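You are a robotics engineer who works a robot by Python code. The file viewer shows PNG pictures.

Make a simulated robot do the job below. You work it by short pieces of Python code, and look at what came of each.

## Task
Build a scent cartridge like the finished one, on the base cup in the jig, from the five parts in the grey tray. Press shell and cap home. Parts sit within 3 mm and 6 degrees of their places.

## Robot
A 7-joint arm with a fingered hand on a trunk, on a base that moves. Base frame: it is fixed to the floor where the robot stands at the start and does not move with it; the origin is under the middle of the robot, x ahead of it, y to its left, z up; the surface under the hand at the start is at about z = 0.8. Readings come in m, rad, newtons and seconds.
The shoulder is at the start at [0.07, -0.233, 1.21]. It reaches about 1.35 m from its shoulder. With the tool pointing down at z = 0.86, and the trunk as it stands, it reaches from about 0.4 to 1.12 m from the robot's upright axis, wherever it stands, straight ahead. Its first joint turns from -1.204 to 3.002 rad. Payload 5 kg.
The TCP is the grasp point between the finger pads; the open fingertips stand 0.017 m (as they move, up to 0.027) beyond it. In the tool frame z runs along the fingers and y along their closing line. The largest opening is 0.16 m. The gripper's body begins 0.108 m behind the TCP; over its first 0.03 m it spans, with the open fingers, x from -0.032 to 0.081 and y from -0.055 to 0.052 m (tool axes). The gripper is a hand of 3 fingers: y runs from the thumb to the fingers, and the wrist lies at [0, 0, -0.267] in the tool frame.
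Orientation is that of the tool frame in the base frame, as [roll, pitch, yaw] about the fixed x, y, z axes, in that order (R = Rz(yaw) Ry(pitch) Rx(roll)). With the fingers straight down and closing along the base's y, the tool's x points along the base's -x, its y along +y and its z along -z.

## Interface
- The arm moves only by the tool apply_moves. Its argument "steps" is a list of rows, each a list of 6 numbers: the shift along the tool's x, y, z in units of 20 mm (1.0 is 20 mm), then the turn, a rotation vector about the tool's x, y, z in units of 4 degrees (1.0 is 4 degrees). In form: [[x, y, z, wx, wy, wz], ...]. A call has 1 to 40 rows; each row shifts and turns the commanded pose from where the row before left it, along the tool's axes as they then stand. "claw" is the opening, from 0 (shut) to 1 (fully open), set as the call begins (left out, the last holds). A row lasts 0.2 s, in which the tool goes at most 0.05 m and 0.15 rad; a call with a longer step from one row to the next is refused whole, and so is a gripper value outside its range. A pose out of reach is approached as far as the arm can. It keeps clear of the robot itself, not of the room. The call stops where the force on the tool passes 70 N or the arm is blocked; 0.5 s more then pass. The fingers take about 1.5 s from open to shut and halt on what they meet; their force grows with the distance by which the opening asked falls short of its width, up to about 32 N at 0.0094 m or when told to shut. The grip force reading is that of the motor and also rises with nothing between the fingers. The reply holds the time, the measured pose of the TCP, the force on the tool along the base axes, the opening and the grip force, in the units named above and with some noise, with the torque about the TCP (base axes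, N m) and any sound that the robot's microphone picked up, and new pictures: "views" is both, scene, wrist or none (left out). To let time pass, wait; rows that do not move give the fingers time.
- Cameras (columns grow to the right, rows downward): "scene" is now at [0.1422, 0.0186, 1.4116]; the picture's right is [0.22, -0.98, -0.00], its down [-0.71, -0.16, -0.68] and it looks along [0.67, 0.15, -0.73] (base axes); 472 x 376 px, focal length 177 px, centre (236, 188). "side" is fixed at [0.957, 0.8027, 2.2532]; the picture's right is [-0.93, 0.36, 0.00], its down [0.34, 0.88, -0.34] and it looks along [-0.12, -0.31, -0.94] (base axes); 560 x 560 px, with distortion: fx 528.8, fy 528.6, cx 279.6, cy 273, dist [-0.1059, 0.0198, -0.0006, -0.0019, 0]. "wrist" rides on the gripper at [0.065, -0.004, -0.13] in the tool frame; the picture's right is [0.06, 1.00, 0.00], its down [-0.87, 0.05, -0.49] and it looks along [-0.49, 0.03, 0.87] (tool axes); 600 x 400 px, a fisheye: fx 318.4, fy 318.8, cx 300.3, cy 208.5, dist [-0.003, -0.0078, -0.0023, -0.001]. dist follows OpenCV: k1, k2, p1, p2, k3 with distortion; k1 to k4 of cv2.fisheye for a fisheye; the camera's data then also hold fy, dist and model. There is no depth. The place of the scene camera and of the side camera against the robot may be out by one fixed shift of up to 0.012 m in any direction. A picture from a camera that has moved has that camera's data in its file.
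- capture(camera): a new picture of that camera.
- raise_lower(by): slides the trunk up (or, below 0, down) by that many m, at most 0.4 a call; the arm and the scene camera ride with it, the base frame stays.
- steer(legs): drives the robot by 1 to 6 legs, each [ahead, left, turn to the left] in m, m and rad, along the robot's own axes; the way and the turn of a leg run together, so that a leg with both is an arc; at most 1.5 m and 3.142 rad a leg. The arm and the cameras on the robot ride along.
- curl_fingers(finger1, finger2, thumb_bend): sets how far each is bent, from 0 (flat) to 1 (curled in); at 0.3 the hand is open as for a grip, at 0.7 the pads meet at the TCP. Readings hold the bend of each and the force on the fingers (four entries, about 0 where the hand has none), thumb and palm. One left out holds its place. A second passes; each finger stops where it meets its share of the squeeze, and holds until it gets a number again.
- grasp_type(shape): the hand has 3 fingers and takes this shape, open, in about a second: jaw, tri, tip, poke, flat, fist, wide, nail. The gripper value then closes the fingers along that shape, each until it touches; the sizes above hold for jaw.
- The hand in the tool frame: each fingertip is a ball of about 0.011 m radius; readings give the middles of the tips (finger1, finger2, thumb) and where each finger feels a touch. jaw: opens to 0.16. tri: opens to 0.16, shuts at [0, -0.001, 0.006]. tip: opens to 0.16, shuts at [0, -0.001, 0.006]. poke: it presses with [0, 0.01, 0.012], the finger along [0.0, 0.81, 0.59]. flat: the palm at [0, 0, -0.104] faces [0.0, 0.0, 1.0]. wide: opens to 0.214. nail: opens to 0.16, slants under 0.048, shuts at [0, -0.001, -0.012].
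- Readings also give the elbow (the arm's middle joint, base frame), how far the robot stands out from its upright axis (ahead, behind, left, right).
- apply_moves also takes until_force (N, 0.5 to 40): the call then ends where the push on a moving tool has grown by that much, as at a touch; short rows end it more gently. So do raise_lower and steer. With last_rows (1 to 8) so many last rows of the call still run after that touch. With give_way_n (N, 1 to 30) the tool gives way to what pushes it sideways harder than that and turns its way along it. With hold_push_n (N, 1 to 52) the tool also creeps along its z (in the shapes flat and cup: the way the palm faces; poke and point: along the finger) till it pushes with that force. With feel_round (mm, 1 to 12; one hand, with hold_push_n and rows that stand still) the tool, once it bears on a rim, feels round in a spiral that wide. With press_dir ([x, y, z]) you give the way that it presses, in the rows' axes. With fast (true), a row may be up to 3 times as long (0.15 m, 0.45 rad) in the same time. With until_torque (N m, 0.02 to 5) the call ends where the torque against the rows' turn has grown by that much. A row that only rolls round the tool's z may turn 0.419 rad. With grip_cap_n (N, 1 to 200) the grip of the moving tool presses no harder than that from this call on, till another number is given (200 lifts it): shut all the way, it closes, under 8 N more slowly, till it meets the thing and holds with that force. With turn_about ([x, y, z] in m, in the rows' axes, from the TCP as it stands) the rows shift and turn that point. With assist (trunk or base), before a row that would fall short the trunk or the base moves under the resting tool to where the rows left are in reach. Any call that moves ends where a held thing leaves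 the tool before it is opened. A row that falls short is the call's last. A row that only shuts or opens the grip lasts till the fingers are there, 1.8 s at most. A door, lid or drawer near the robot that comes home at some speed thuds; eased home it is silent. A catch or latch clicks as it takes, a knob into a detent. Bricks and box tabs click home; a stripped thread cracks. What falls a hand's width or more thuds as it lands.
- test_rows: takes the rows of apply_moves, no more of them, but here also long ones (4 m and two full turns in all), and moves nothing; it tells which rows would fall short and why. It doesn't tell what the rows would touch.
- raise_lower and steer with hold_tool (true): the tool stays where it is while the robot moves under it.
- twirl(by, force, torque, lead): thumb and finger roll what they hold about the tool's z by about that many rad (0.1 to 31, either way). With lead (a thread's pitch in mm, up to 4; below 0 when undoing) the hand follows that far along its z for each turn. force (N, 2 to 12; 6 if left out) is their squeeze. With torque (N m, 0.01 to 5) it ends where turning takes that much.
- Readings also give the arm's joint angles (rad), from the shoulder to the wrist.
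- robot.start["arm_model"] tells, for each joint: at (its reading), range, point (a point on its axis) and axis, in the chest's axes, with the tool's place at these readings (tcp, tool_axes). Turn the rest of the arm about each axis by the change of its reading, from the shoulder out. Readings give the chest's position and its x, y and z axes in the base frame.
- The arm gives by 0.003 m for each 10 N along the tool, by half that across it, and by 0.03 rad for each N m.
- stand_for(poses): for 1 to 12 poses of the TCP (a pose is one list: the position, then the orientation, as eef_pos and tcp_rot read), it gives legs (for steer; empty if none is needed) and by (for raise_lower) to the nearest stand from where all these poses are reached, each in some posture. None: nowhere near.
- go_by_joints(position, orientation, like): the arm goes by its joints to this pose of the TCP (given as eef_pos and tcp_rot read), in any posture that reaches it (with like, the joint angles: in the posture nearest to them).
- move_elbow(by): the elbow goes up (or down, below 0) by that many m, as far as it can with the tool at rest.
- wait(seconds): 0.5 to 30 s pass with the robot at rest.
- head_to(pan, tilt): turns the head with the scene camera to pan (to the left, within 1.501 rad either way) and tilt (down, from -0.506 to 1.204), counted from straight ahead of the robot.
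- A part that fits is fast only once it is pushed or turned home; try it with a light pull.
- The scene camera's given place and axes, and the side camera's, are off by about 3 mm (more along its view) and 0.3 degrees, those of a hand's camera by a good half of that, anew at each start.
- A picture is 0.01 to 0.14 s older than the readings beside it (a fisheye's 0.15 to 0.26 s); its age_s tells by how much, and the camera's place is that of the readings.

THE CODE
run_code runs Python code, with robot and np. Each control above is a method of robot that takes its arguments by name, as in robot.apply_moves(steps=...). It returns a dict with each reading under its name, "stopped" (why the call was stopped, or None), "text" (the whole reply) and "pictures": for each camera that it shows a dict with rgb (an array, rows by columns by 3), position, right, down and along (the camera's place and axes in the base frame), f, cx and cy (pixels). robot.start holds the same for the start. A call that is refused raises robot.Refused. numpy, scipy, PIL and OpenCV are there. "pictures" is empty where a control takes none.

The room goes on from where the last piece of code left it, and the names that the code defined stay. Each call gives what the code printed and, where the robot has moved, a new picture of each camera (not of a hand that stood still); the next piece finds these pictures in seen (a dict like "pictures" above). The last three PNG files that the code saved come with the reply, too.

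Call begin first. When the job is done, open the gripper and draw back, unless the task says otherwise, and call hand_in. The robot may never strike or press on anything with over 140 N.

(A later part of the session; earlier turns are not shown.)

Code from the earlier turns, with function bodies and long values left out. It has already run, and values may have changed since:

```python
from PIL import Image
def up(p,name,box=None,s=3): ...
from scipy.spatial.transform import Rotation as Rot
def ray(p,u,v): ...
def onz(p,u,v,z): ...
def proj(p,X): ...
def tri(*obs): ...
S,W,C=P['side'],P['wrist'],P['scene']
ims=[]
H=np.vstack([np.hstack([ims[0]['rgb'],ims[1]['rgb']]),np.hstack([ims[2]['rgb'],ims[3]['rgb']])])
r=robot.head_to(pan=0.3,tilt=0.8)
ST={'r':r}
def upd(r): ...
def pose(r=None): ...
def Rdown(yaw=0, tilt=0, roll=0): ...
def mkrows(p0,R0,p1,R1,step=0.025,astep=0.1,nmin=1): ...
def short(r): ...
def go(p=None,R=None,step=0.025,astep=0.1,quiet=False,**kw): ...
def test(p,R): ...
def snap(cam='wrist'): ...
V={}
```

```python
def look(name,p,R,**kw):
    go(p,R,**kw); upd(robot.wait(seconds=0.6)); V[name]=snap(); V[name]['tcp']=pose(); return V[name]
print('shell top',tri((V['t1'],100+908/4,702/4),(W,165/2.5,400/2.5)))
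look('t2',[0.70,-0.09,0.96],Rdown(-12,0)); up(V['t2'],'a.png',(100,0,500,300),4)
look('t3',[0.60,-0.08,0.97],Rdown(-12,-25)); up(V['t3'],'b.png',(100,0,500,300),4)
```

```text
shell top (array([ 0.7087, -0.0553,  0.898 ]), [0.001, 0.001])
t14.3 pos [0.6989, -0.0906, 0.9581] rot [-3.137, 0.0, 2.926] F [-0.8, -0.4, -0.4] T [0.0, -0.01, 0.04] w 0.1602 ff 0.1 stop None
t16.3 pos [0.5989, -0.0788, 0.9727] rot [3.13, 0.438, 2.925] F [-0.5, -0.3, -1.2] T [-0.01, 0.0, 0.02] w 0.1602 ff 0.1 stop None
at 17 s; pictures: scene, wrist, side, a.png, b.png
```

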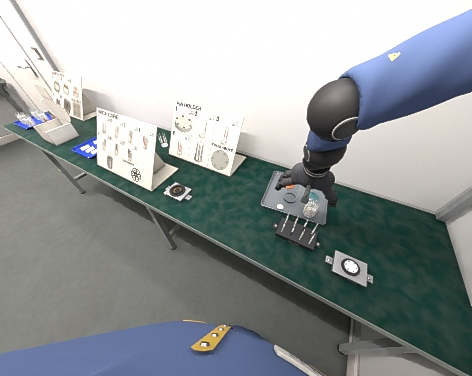

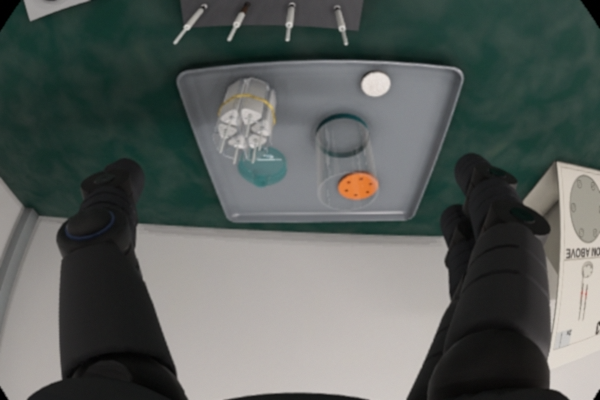

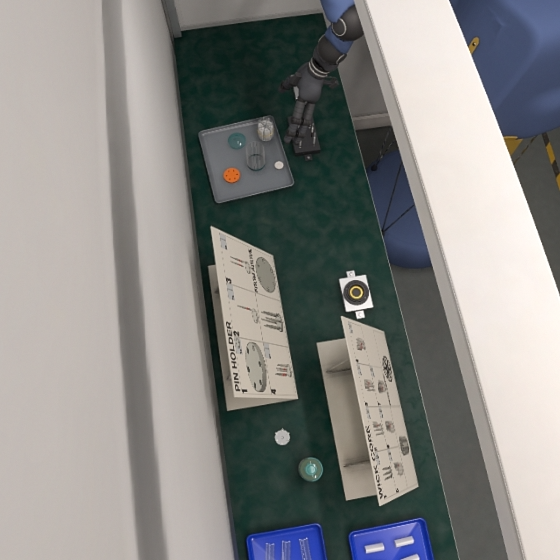

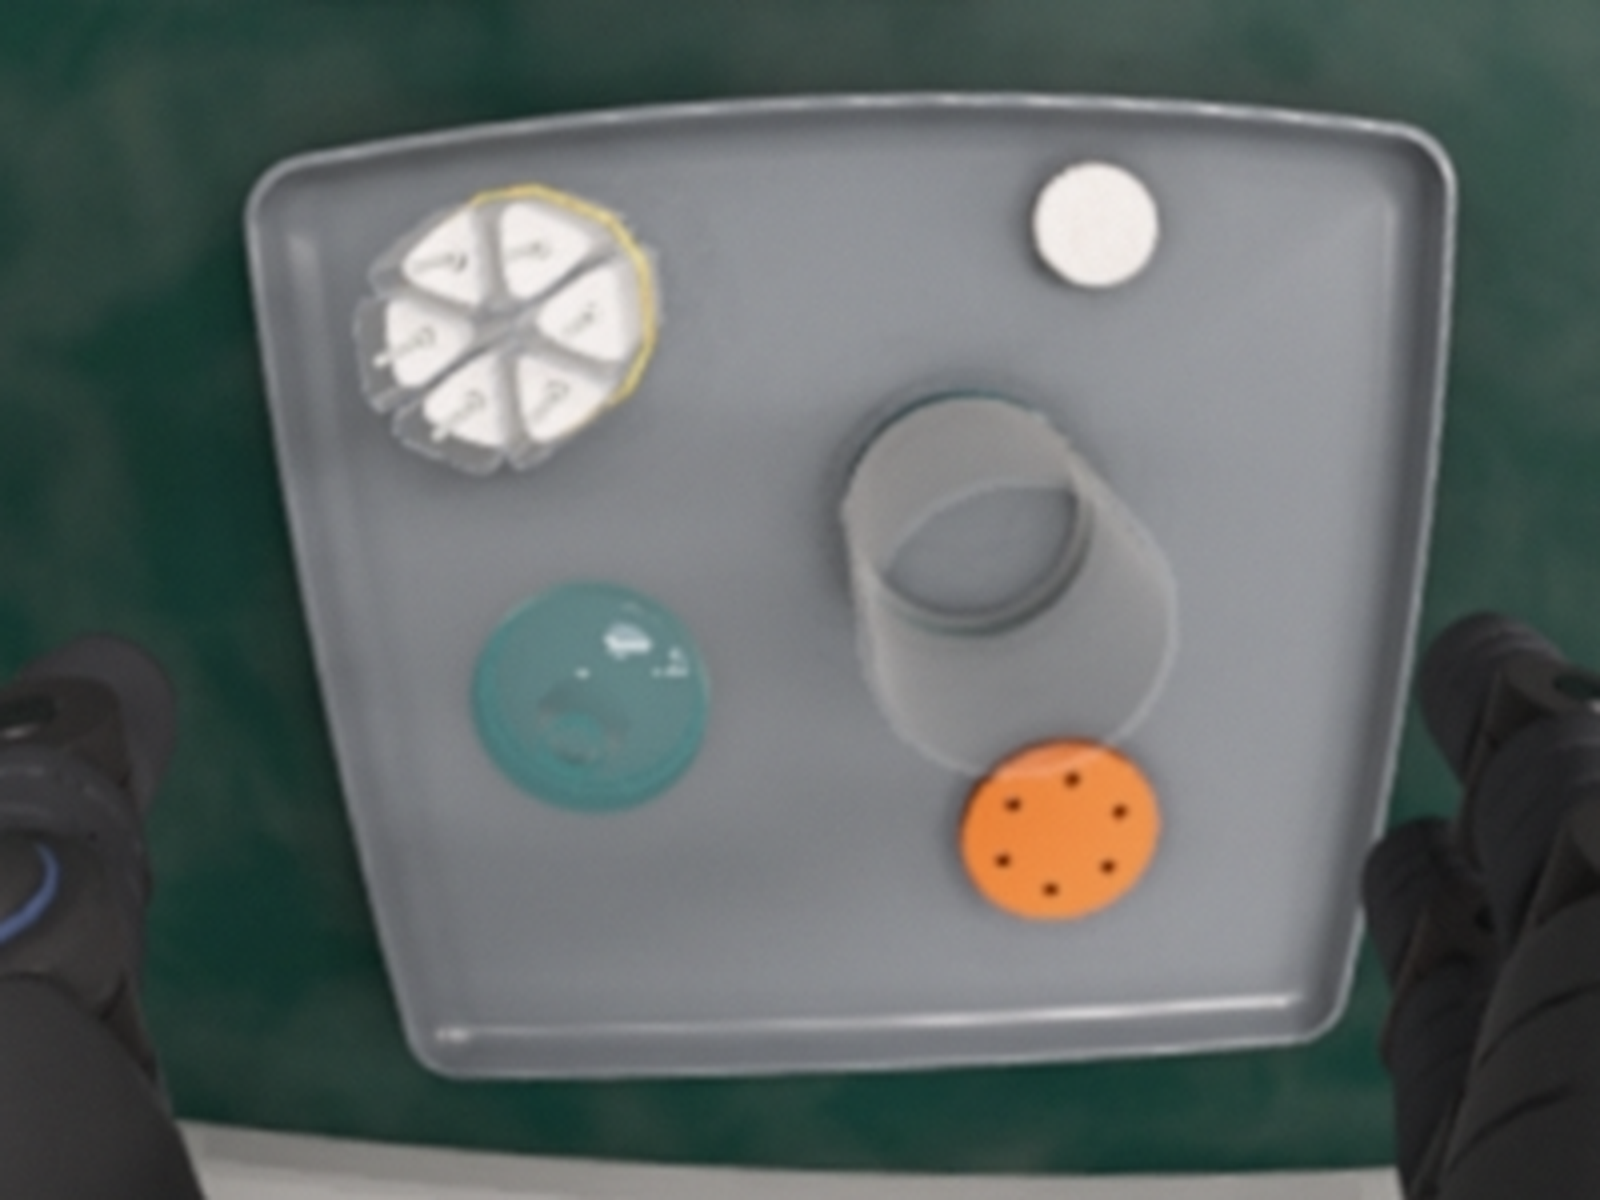

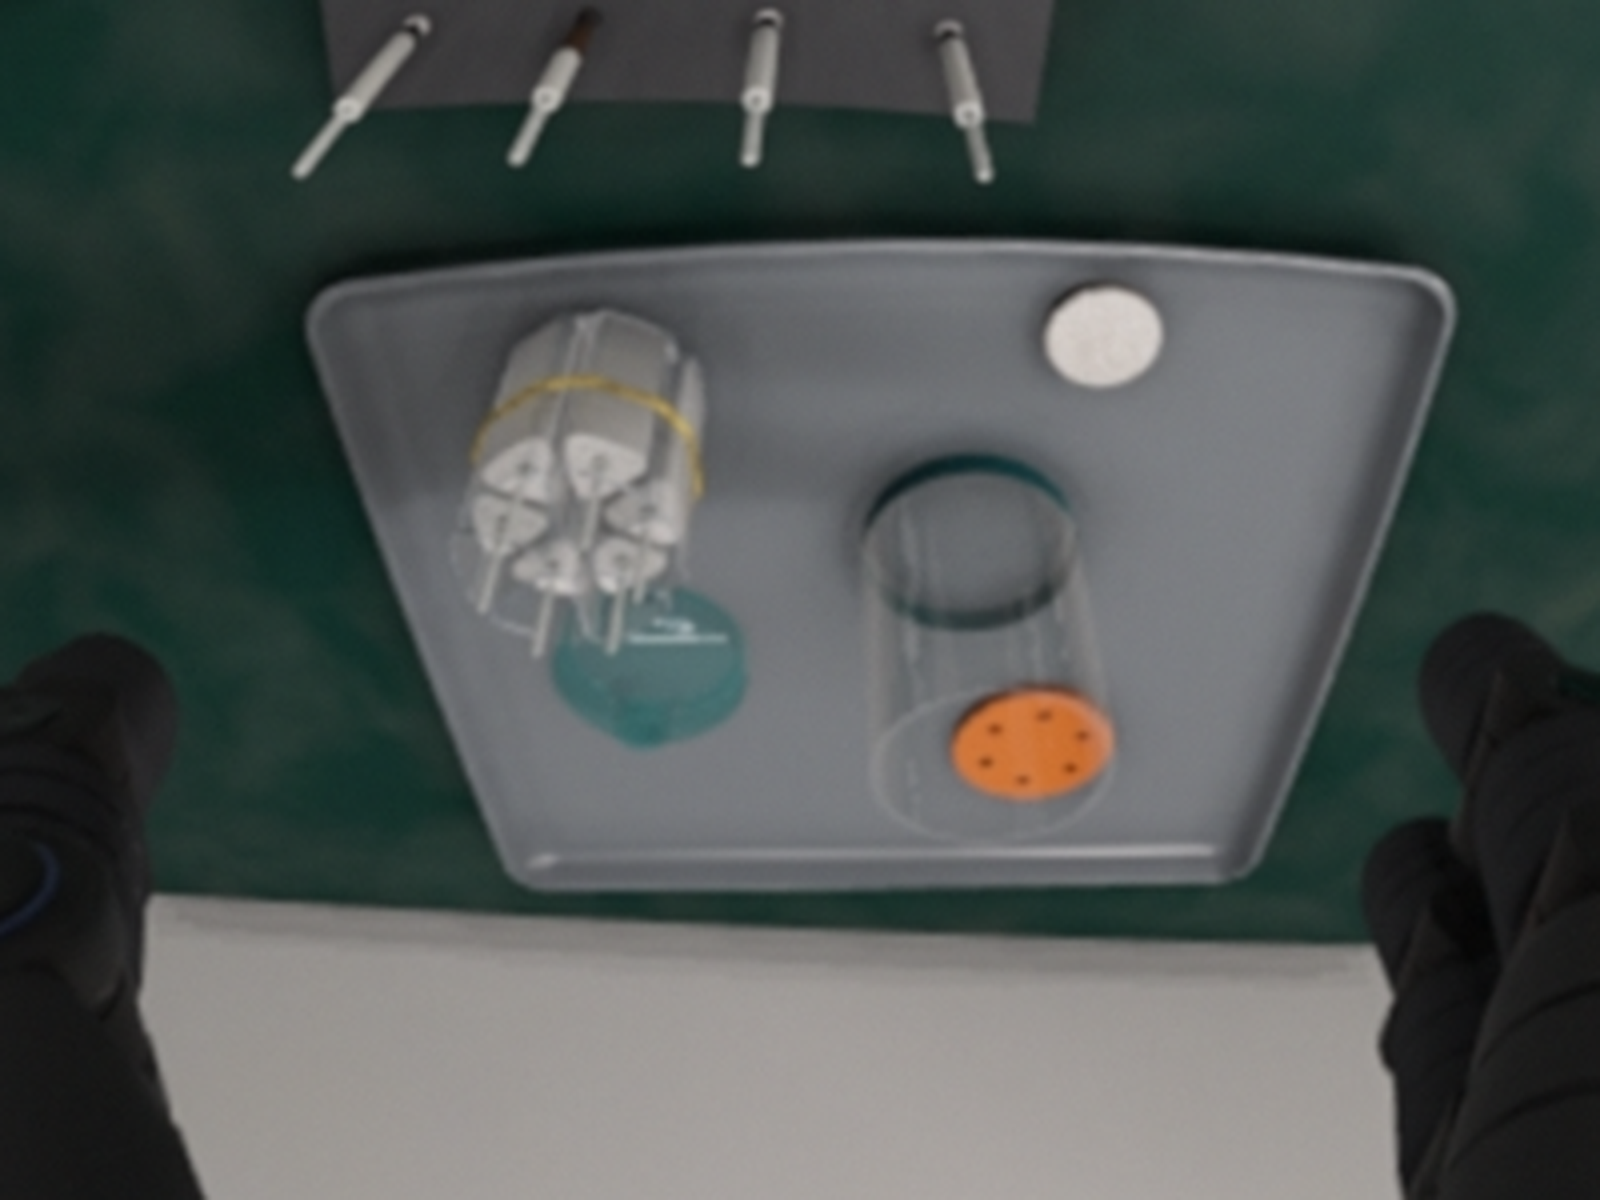

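```python
go([0.58,0.05,1.02],Rdown(-12,0),claw=0.6)
look('c1',[0.60,0.40,0.96],Rdown(-12,0)); up(V['c1'],'a.png',(200,0,500,225),5)
print(ST['r']['joint angles'])
```

```text
t18.5 pos [0.5807, 0.0509, 1.0189] rot [-3.133, 0.002, 2.936] F [-0.3, -0.2, 1.3] T [0.01, -0.01, -0.01] w 0.0959 ff 0.0 stop None
t22.6 pos [0.5993, 0.4003, 0.9588] rot [-3.139, -0.006, 2.934] F [-0.2, -0.1, 0.2] T [0.01, 0.0, 0.02] w 0.0955 ff 0.1 stop None
[2.087, -0.339, -1.906, 1.463, -1.103, 0.538, 2.054]
at 23 s; pictures: scene, wrist, side, a.png
```

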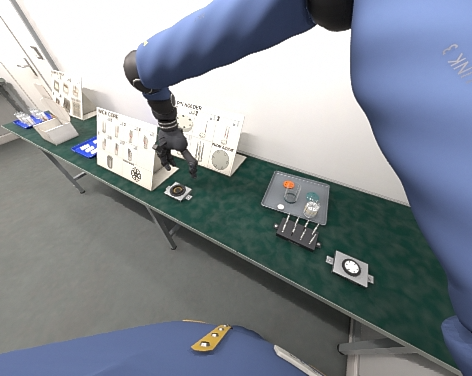

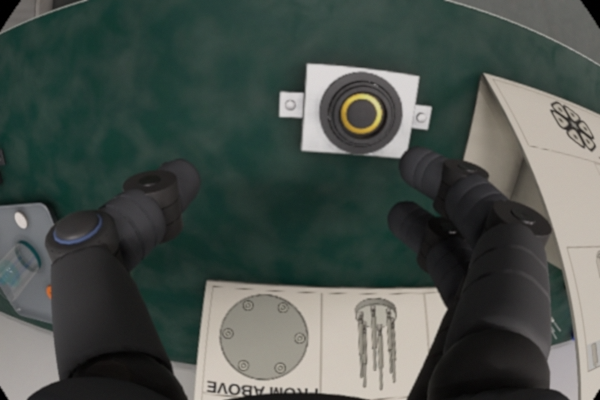

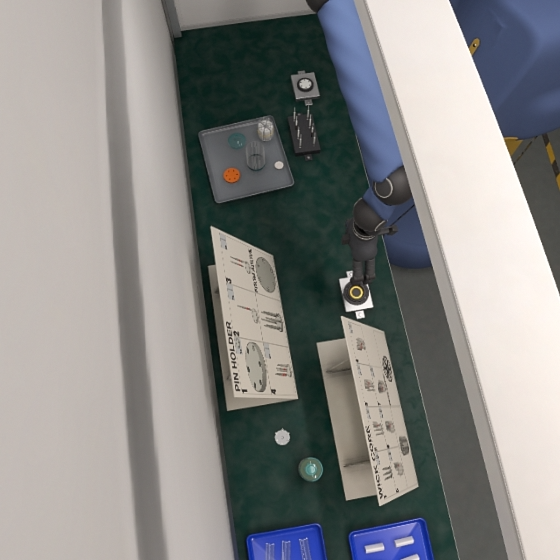

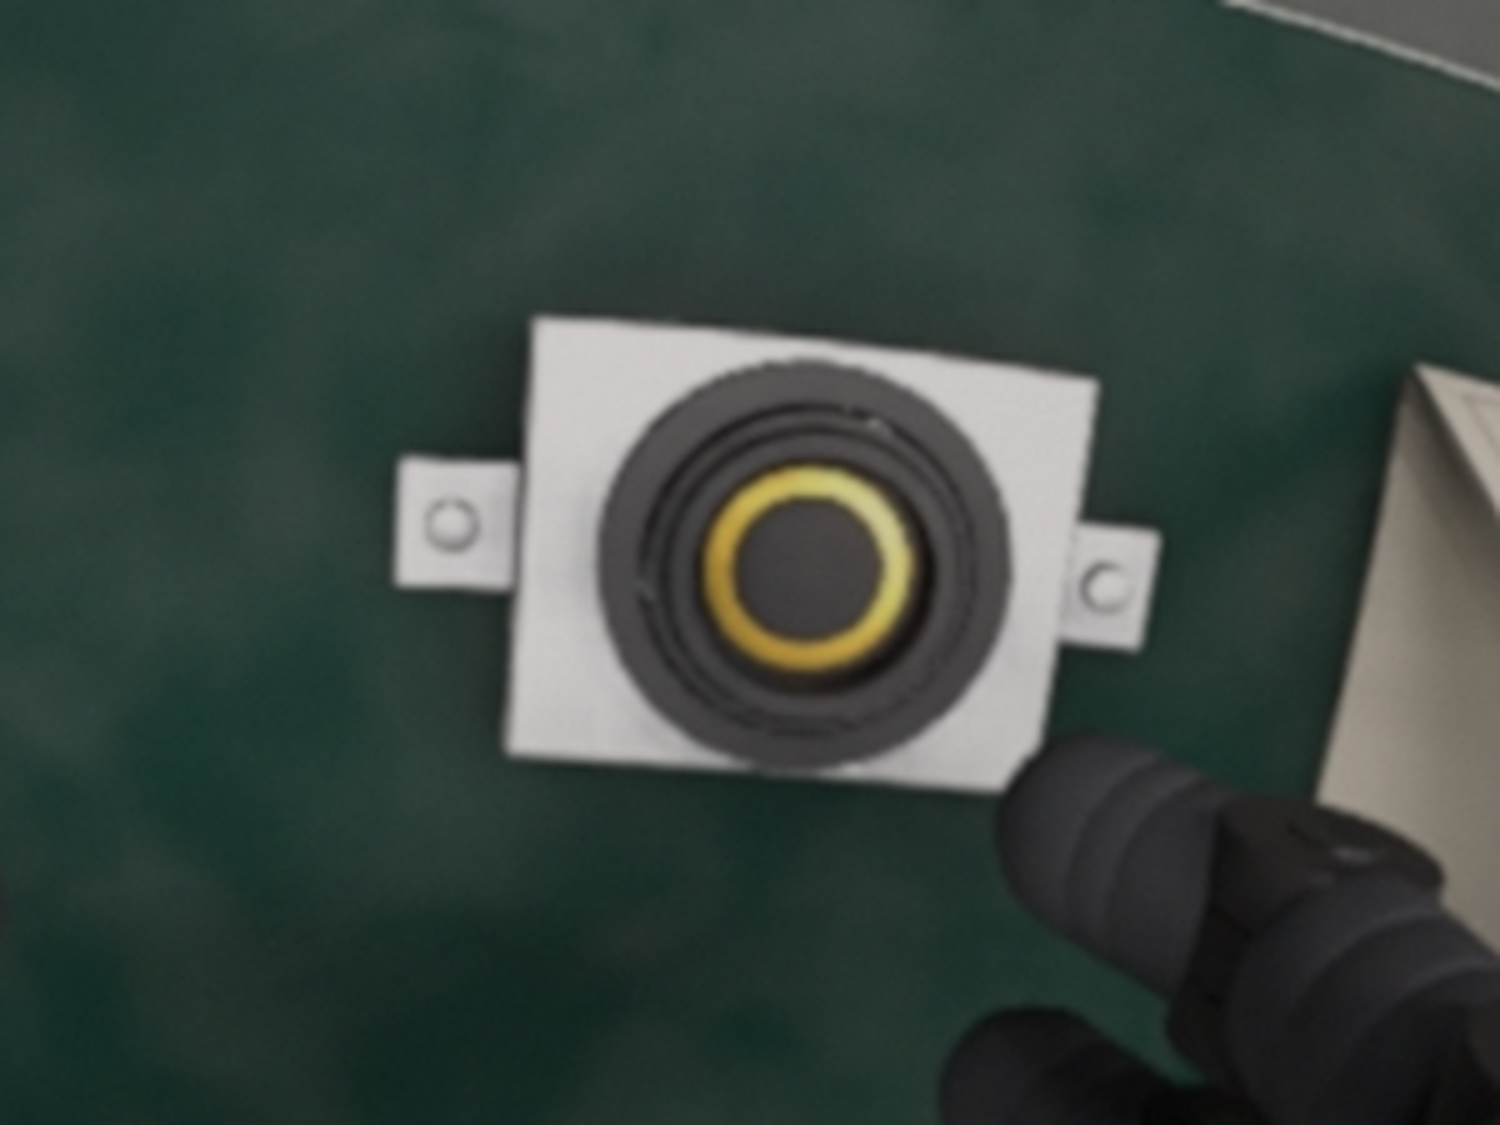

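```python
go([0.56,0.33,1.05],Rdown(-12,0))
go([0.55,0.15,1.2],Rdown(-12,0))
r=upd(robot.steer(legs=[[0.13,0.62,0]])); print(r['text'])
```

```text
t24.8 pos [0.5583, 0.3296, 1.0499] rot [3.138, -0.002, 2.934] F [-0.7, -0.4, -0.5] T [0.03, 0.0, -0.01] w 0.0955 ff 0.1 stop None
t28.1 pos [0.5508, 0.1504, 1.2016] rot [-3.141, 0.004, 2.934] F [-1.0, 0.1, 0.6] T [-0.01, -0.01, -0.02] w 0.0955 ff 0.2 stop None
time_s: 31.8
eef_pos: [0.6819, 0.7705, 1.2021]
tcp_rot: [3.14, 0.004, 2.932]
force: [0.1, -0.6, 0.4]
ft_torque: [0.04, 0.02, 0.02]
width: 0.0955
finger_force: 0.0
shape: jaw
bend: [0.46, 0.46, 0.47]
finger forces: [0.0, 0.1, 0.0, 0.0, 0.0, 0.1]
fingertips: [[0.0152, 0.0581, 0.007], [-0.0156, 0.058, 0.0065], [0.0003, -0.0601, 0.0053]]
joint angles: [2.428, 0.147, -1.782, 1.908, -1.183, 0.763, 2.032]
elbow: [0.5707, 0.3422, 1.6266]
trunk travel left (down, up): [-0.6, 0.34]
robot x, y, heading: [0.1301, 0.6198, 0.003]
stands out: [0.609, 0.28, 0.28, 0.363]
chest position: [0.1355, 0.6206, 1.2095]
chest axes: [[1.0, -0.0014, -0.0037], [0.0014, 1.0, 0.0022], [0.0037, -0.0022, 1.0]]
head pan, tilt: [0.302, 0.799]
at 32 s; pictures: scene, wrist, side
```

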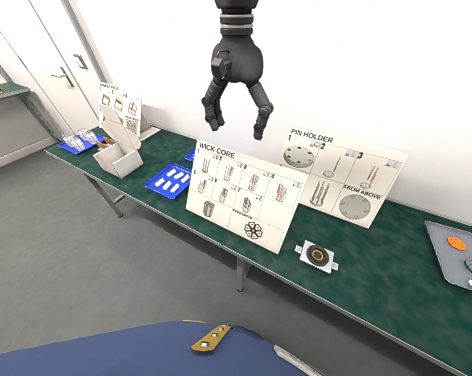

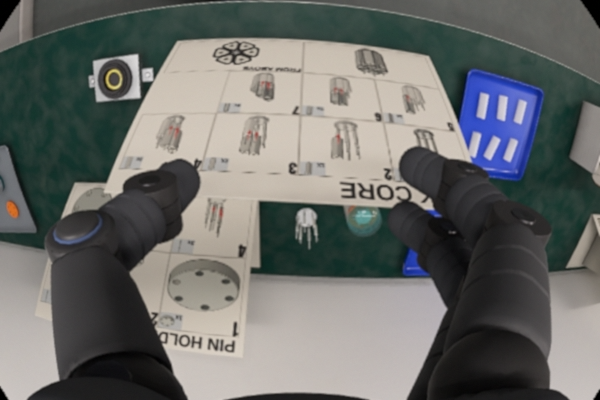

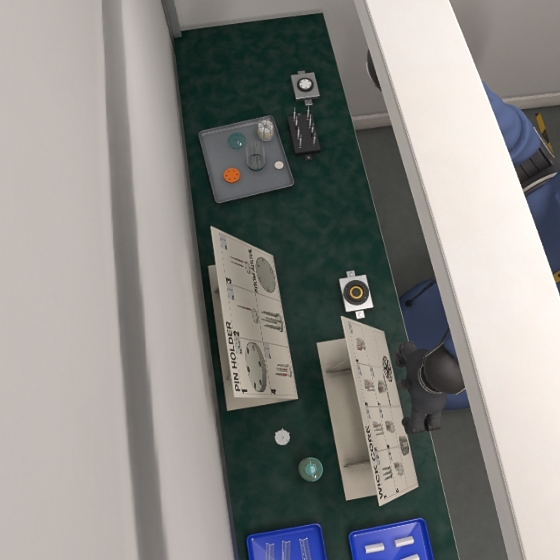

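```python
V['f0']=snap()
print(tri((V['f0'],366,222),(S,180+394/3,50+1256/3)))
test([0.93,0.84,1.2],Rdown(-12,0))
go([0.93,0.84,1.2],Rdown(-12,0))
look('f1',[0.94,0.84,1.03],Rdown(-12,0)); up(V['f1'],'a.png',(200,0,440,180),6)
print(ST['r']['joint angles'],ST['r']['elbow'])
```

```text
(array([0.8932, 0.8485, 0.9051]), [0.0025, 0.0025])
every row is in reach
fingertips at the last pose, as now bent (base frame): [[0.927, 0.902, 1.193], [0.957, 0.896, 1.193], [0.917, 0.784, 1.194]]
t34.3 pos [0.9297, 0.8428, 1.1972] rot [-3.139, 0.0, 2.932] F [0.5, -0.3, -0.8] T [-0.01, 0.0, 0.0] w 0.0955 ff 0.2 stop None
t36.9 pos [0.9389, 0.8407, 1.0309] rot [-3.139, 0.0, 2.932] F [0.2, 0.3, 0.0] T [0.0, -0.01, 0.0] w 0.0955 ff 0.1 stop None
[2.15, -0.129, -2.124, 1.316, -1.098, 0.705, 1.66] [0.6743, 0.4938, 1.494]
at 37 s; pictures: scene, wrist, side, a.png
```

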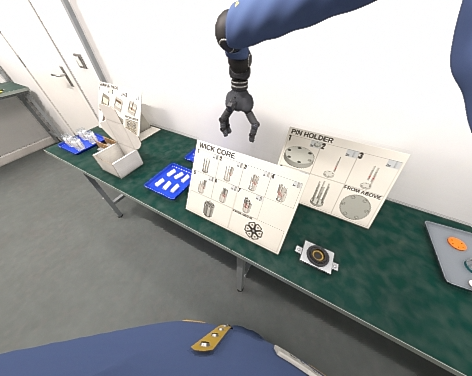

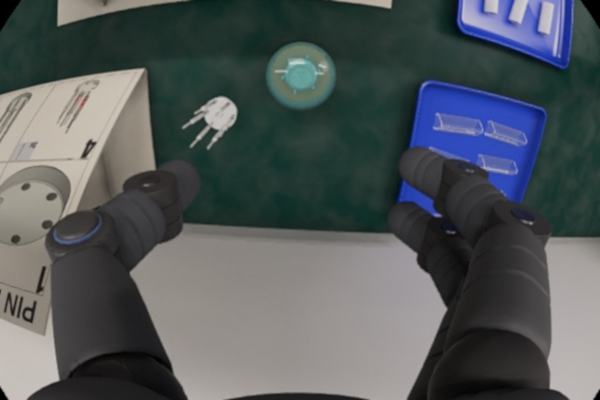

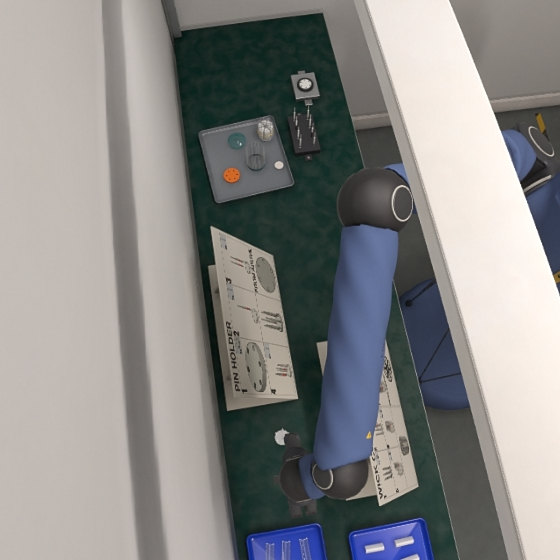

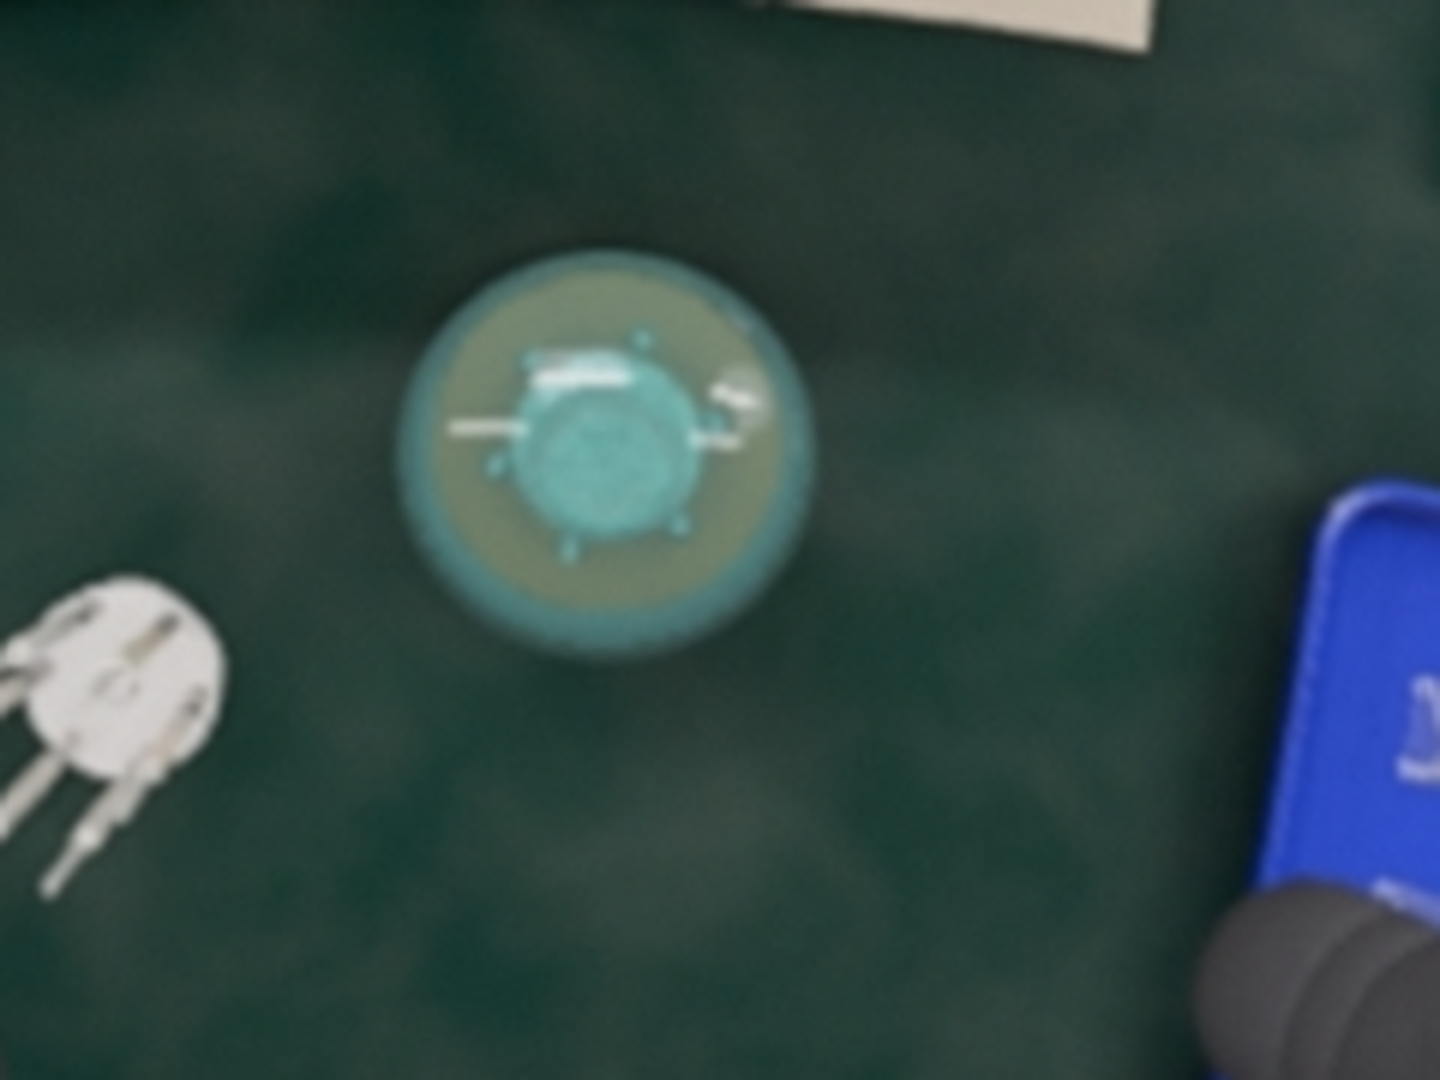

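```python
for p,R in [([0.95,0.95,1.03],Rdown(-70,0)),([0.93,0.93,0.97],Rdown(-80,-25)),([0.93,0.93,0.97],Rdown(-102,-25)),([0.93,0.93,0.95],Rdown(-102,-45))]:
    test(p,R)
    print('wrist',np.array(p)+R@[0,0,-0.267],'cam',np.array(p)+R@[0.065,0,-0.13])
for uv in [(420,85),(545,112),(398,200)]: print(onz(V['f1'],*uv,0.82))
print(tri((V['f1'],301,76),(V['f0'],366,222)))
```

```text
every row is in reach
fingertips at the last pose, as now bent (base frame): [[1.0, 0.983, 1.025], [1.01, 0.955, 1.025], [0.894, 0.929, 1.026]]
wrist [0.95  0.95  1.297] cam [0.9278 1.0111 1.16  ]
would fall short: row 7, 8, 9 (row 7: joint 2, 5 at its end (1 is at the shoulder); short by 0.011 m and 0.122 rad; no clear posture reaches the last pose from here; it does with the base 0.071 m ahead and 0.071 to the left; it does with the tool turned by [0.262, 0.052, 0.0] rad about the base axes; with assist the robot looks for a place from which the rows are in reach)
fingertips at the last pose, as now bent (base frame): [[0.986, 0.95, 0.96], [0.991, 0.924, 0.972], [0.872, 0.917, 0.967]]
wrist [0.9104 1.0411 1.212 ] cam [0.9102 1.0421 1.0603]
would fall short: row 8, 9, 10, 11, 12 (row 8: joint 2, 5 at its end (1 is at the shoulder); short by 0.01 m and 0.14 rad; no clear posture reaches the last pose from here; it does with the base 0.0 m ahead and 0.2 to the left; with assist the robot looks for a place from which the rows are in reach)
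fingertips at the last pose, as now bent (base frame): [[0.99, 0.928, 0.959], [0.984, 0.902, 0.972], [0.872, 0.94, 0.966]]
wrist [0.9535 1.0404 1.212 ] cam [0.9537 1.0414 1.0603]
would fall short: row 6, 7, 8, 9, 10, 11, 12, 13 (row 6: joint 2, 5 at its end (1 is at the shoulder); short by 0.008 m and 0.105 rad; no clear posture reaches the last pose from here; it does with the base 0.0 m ahead and 0.6 to the left and the trunk moved by 0.15; with assist the robot looks for a place from which the rows are in reach)
fingertips at the last pose, as now bent (base frame): [[0.989, 0.924, 0.936], [0.985, 0.903, 0.957], [0.872, 0.938, 0.947]]
wrist [0.9693 1.1147 1.1388] cam [0.9587 1.0649 0.996 ]
[0.9301 0.9759 0.82  ]
[0.967  1.1669 0.82  ]
[1.0711 0.9454 0.82  ]
(array([0.9005, 0.8475, 0.8946]), [0.0001, 0.0001])
at 37 s; pictures: scene, wrist, side
```

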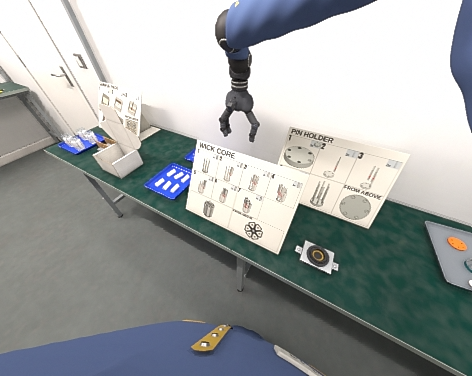

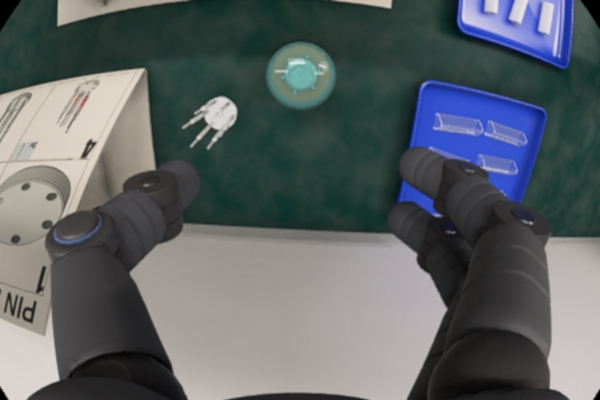

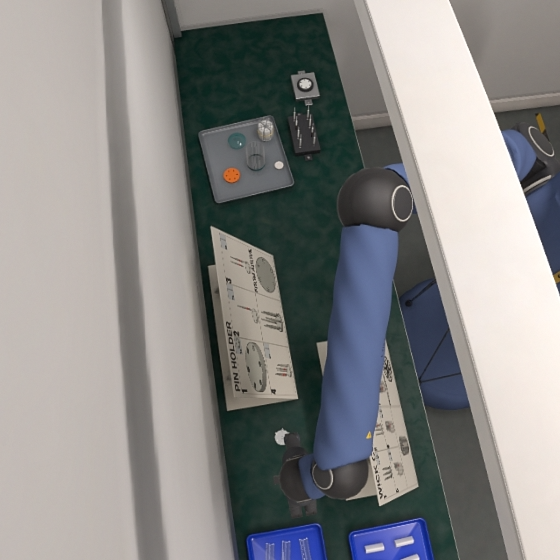

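```python
go([0.90,0.80,1.18],Rdown(-12,0))
r=upd(robot.steer(legs=[[0.085,0.40,0]],hold_tool=True)); print(short(r), r['robot x, y, heading'],r['joint angles'])
for p,R in [([0.93,0.95,1.15],Rdown(-95,0)),([0.93,0.94,0.97],Rdown(-95,-25)),([0.93,0.94,0.95],Rdown(-95,-40))]:
    test(p,R)
```

```text
t39.8 pos [0.9, 0.7987, 1.1802] rot [3.137, 0.002, 2.931] F [0.0, 0.7, 0.3] T [0.0, 0.0, -0.03] w 0.0955 ff 0.0 stop None
t48.4 pos [0.8995, 0.7965, 1.18] rot [3.136, 0.003, 2.941] F [-0.1, 0.0, 0.1] T [-0.02, 0.0, 0.01] w 0.0955 ff 0.0 stop None [0.2155, 1.0132, 0.009] [2.553, 0.592, -2.258, 1.929, -1.251, 0.702, 1.377]
every row is in reach
fingertips at the last pose, as now bent (base frame): [[0.989, 0.96, 1.143], [0.987, 0.93, 1.143], [0.87, 0.956, 1.145]]
would fall short: row 11 (row 11: joint 5, 7 at its end (1 is at the shoulder); short by 0.006 m and 0.035 rad; the last pose is in reach with the trunk moved by -0.05 m; with assist the robot looks for a place from which the rows are in reach)
fingertips at the last pose, as now bent (base frame): [[0.989, 0.946, 0.958], [0.986, 0.919, 0.97], [0.87, 0.943, 0.965]]
every row is in reach
fingertips at the last pose, as now bent (base frame): [[0.988, 0.943, 0.935], [0.986, 0.92, 0.955], [0.87, 0.942, 0.946]]
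at 48 s; pictures: scene, wrist, side
```

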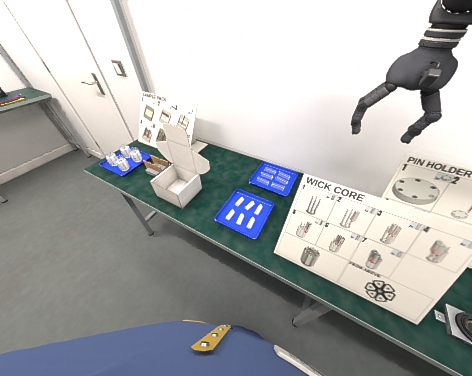

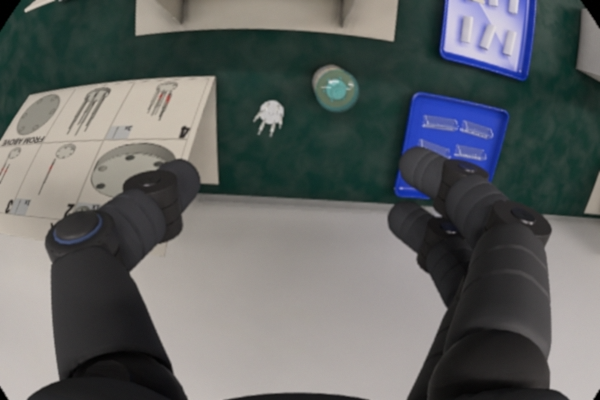

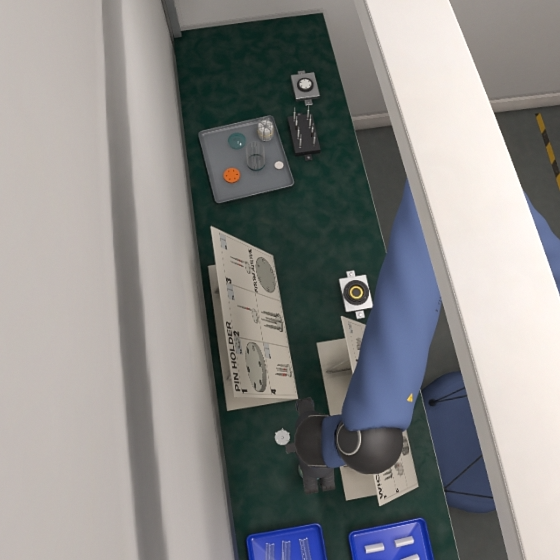

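```python
go([0.94,0.95,1.15],Rdown(-88,-30))
print(ST['r']['joint angles'],ST['r']['elbow'])
look('f2',[0.935,0.94,1.0],Rdown(-88,-35)); up(V['f2'],'a.png',(140,20,400,260),5)
print(ST['r']['joint angles'],ST['r']['elbow'])
```

```text
t51.9 pos [0.9397, 0.9511, 1.1508] rot [3.14, 0.526, 1.601] F [0.0, -0.1, -0.2] T [0.0, 0.03, -0.01] w 0.0955 ff 0.2 stop None
[2.513, -0.068, -2.398, 1.703, -1.326, 0.784, 2.786] [0.6342, 0.8495, 1.6447]
t54.3 pos [0.9366, 0.9405, 0.9975] rot [-3.141, 0.608, 1.607] F [0.3, 0.1, 0.1] T [-0.01, -0.01, -0.01] w 0.0955 ff 0.1 stop None
[2.314, -0.106, -2.424, 1.768, -1.272, 0.597, 2.976] [0.7139, 0.8734, 1.5638]
at 55 s; pictures: scene, wrist, side, a.png
```

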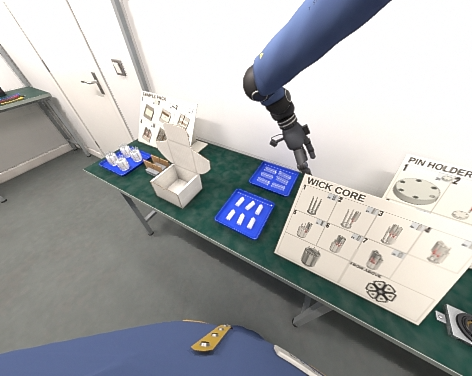

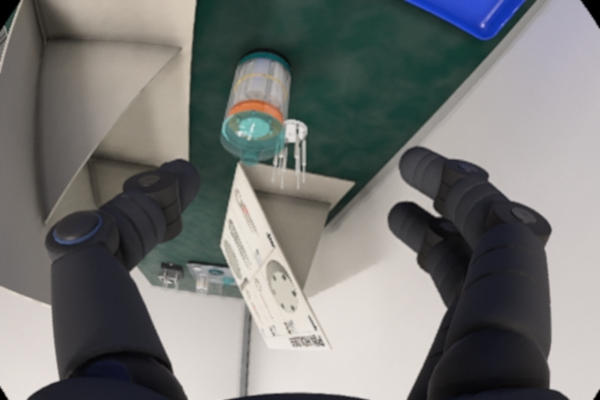

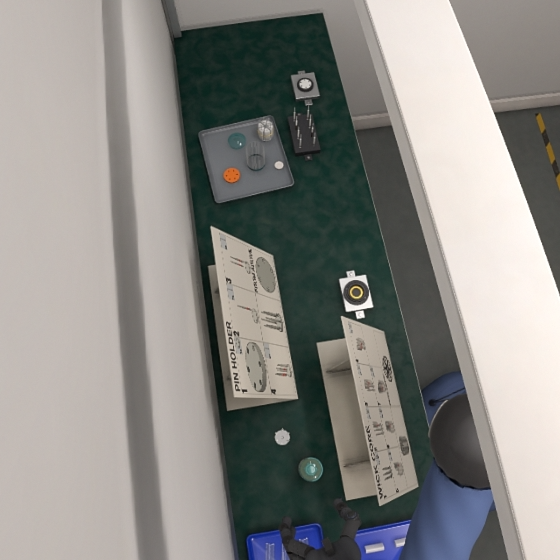

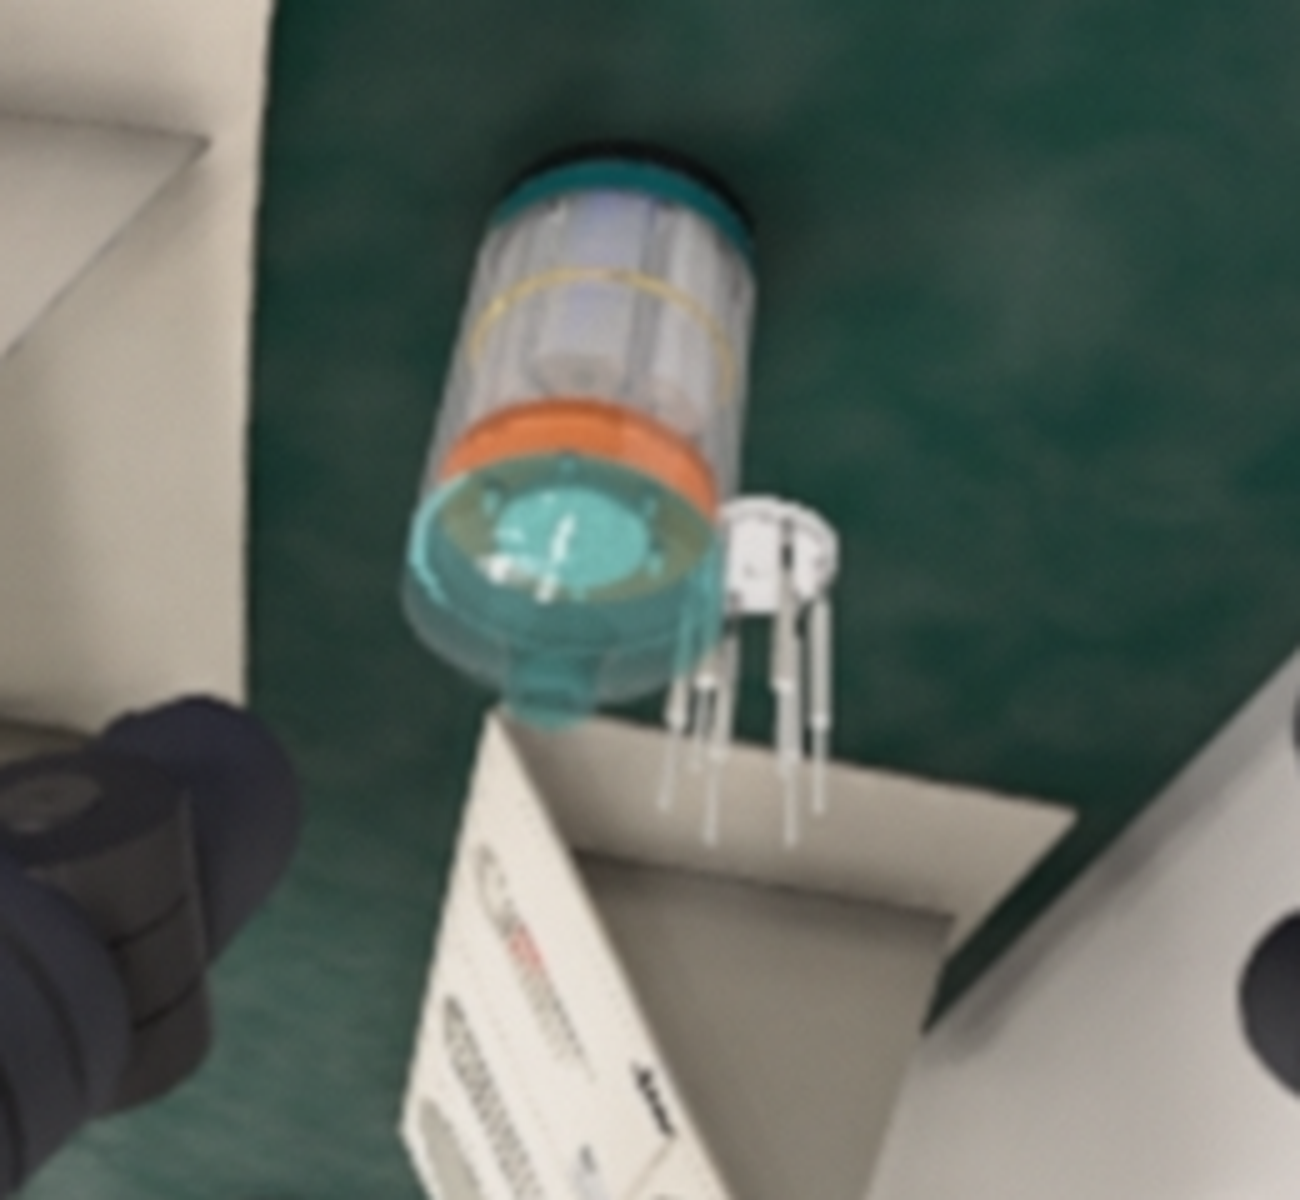

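```python
p,R=[0.925,0.935,0.93],Rdown(-85,-55)
test(p,R)
print('wrist',np.array(p)+R@[0,0,-0.267],'cam',np.array(p)+R@[0.065,0,-0.13])
```

```text
every row is in reach
fingertips at the last pose, as now bent (base frame): [[0.981, 0.942, 0.915], [0.983, 0.925, 0.94], [0.865, 0.924, 0.928]]
wrist [0.9059 1.1529 1.0831] cam [0.9125 1.0782 0.9513]
at 55 s; pictures: scene, wrist, side
```

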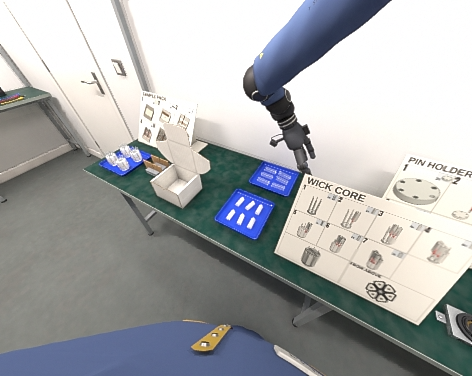

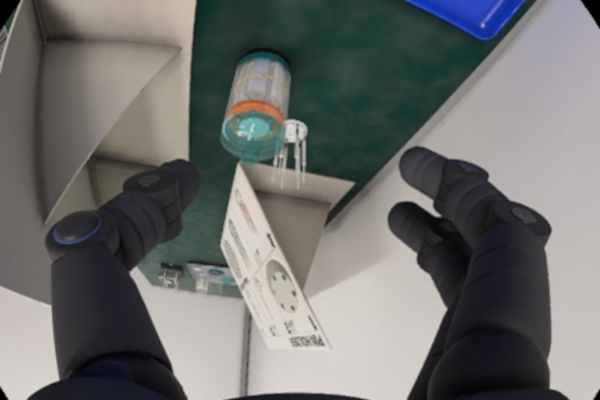

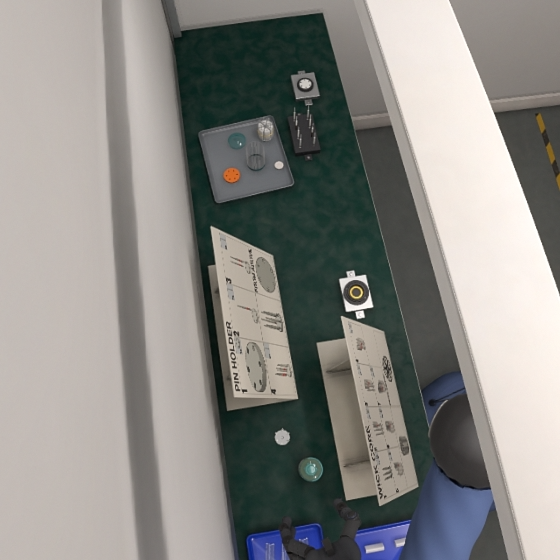

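```python
look('f3',[0.93,0.935,0.93],Rdown(-85,-55),step=0.015,astep=0.06)
def upr(p,name,box,s):
    im=Image.fromarray(p['rgb']).crop(box); im=im.resize((int(im.width*s),int(im.height*s)),Image.BICUBIC).rotate(180); im.save(name)
upr(V['f3'],'a.png',(160,0,360,220),6)
print(ST['r']['joint angles'],ST['r']['elbow'])
```

```text
t56.7 pos [0.9294, 0.9351, 0.9303] rot [-3.133, 0.961, 1.667] F [0.2, 0.9, 0.3] T [0.0, -0.02, -0.01] w 0.0955 ff 0.1 stop None
[2.159, -0.356, -2.555, 1.689, -1.435, 0.545, 2.96] [0.7337, 0.9994, 1.4718]
at 57 s; pictures: scene, wrist, side, a.png
```

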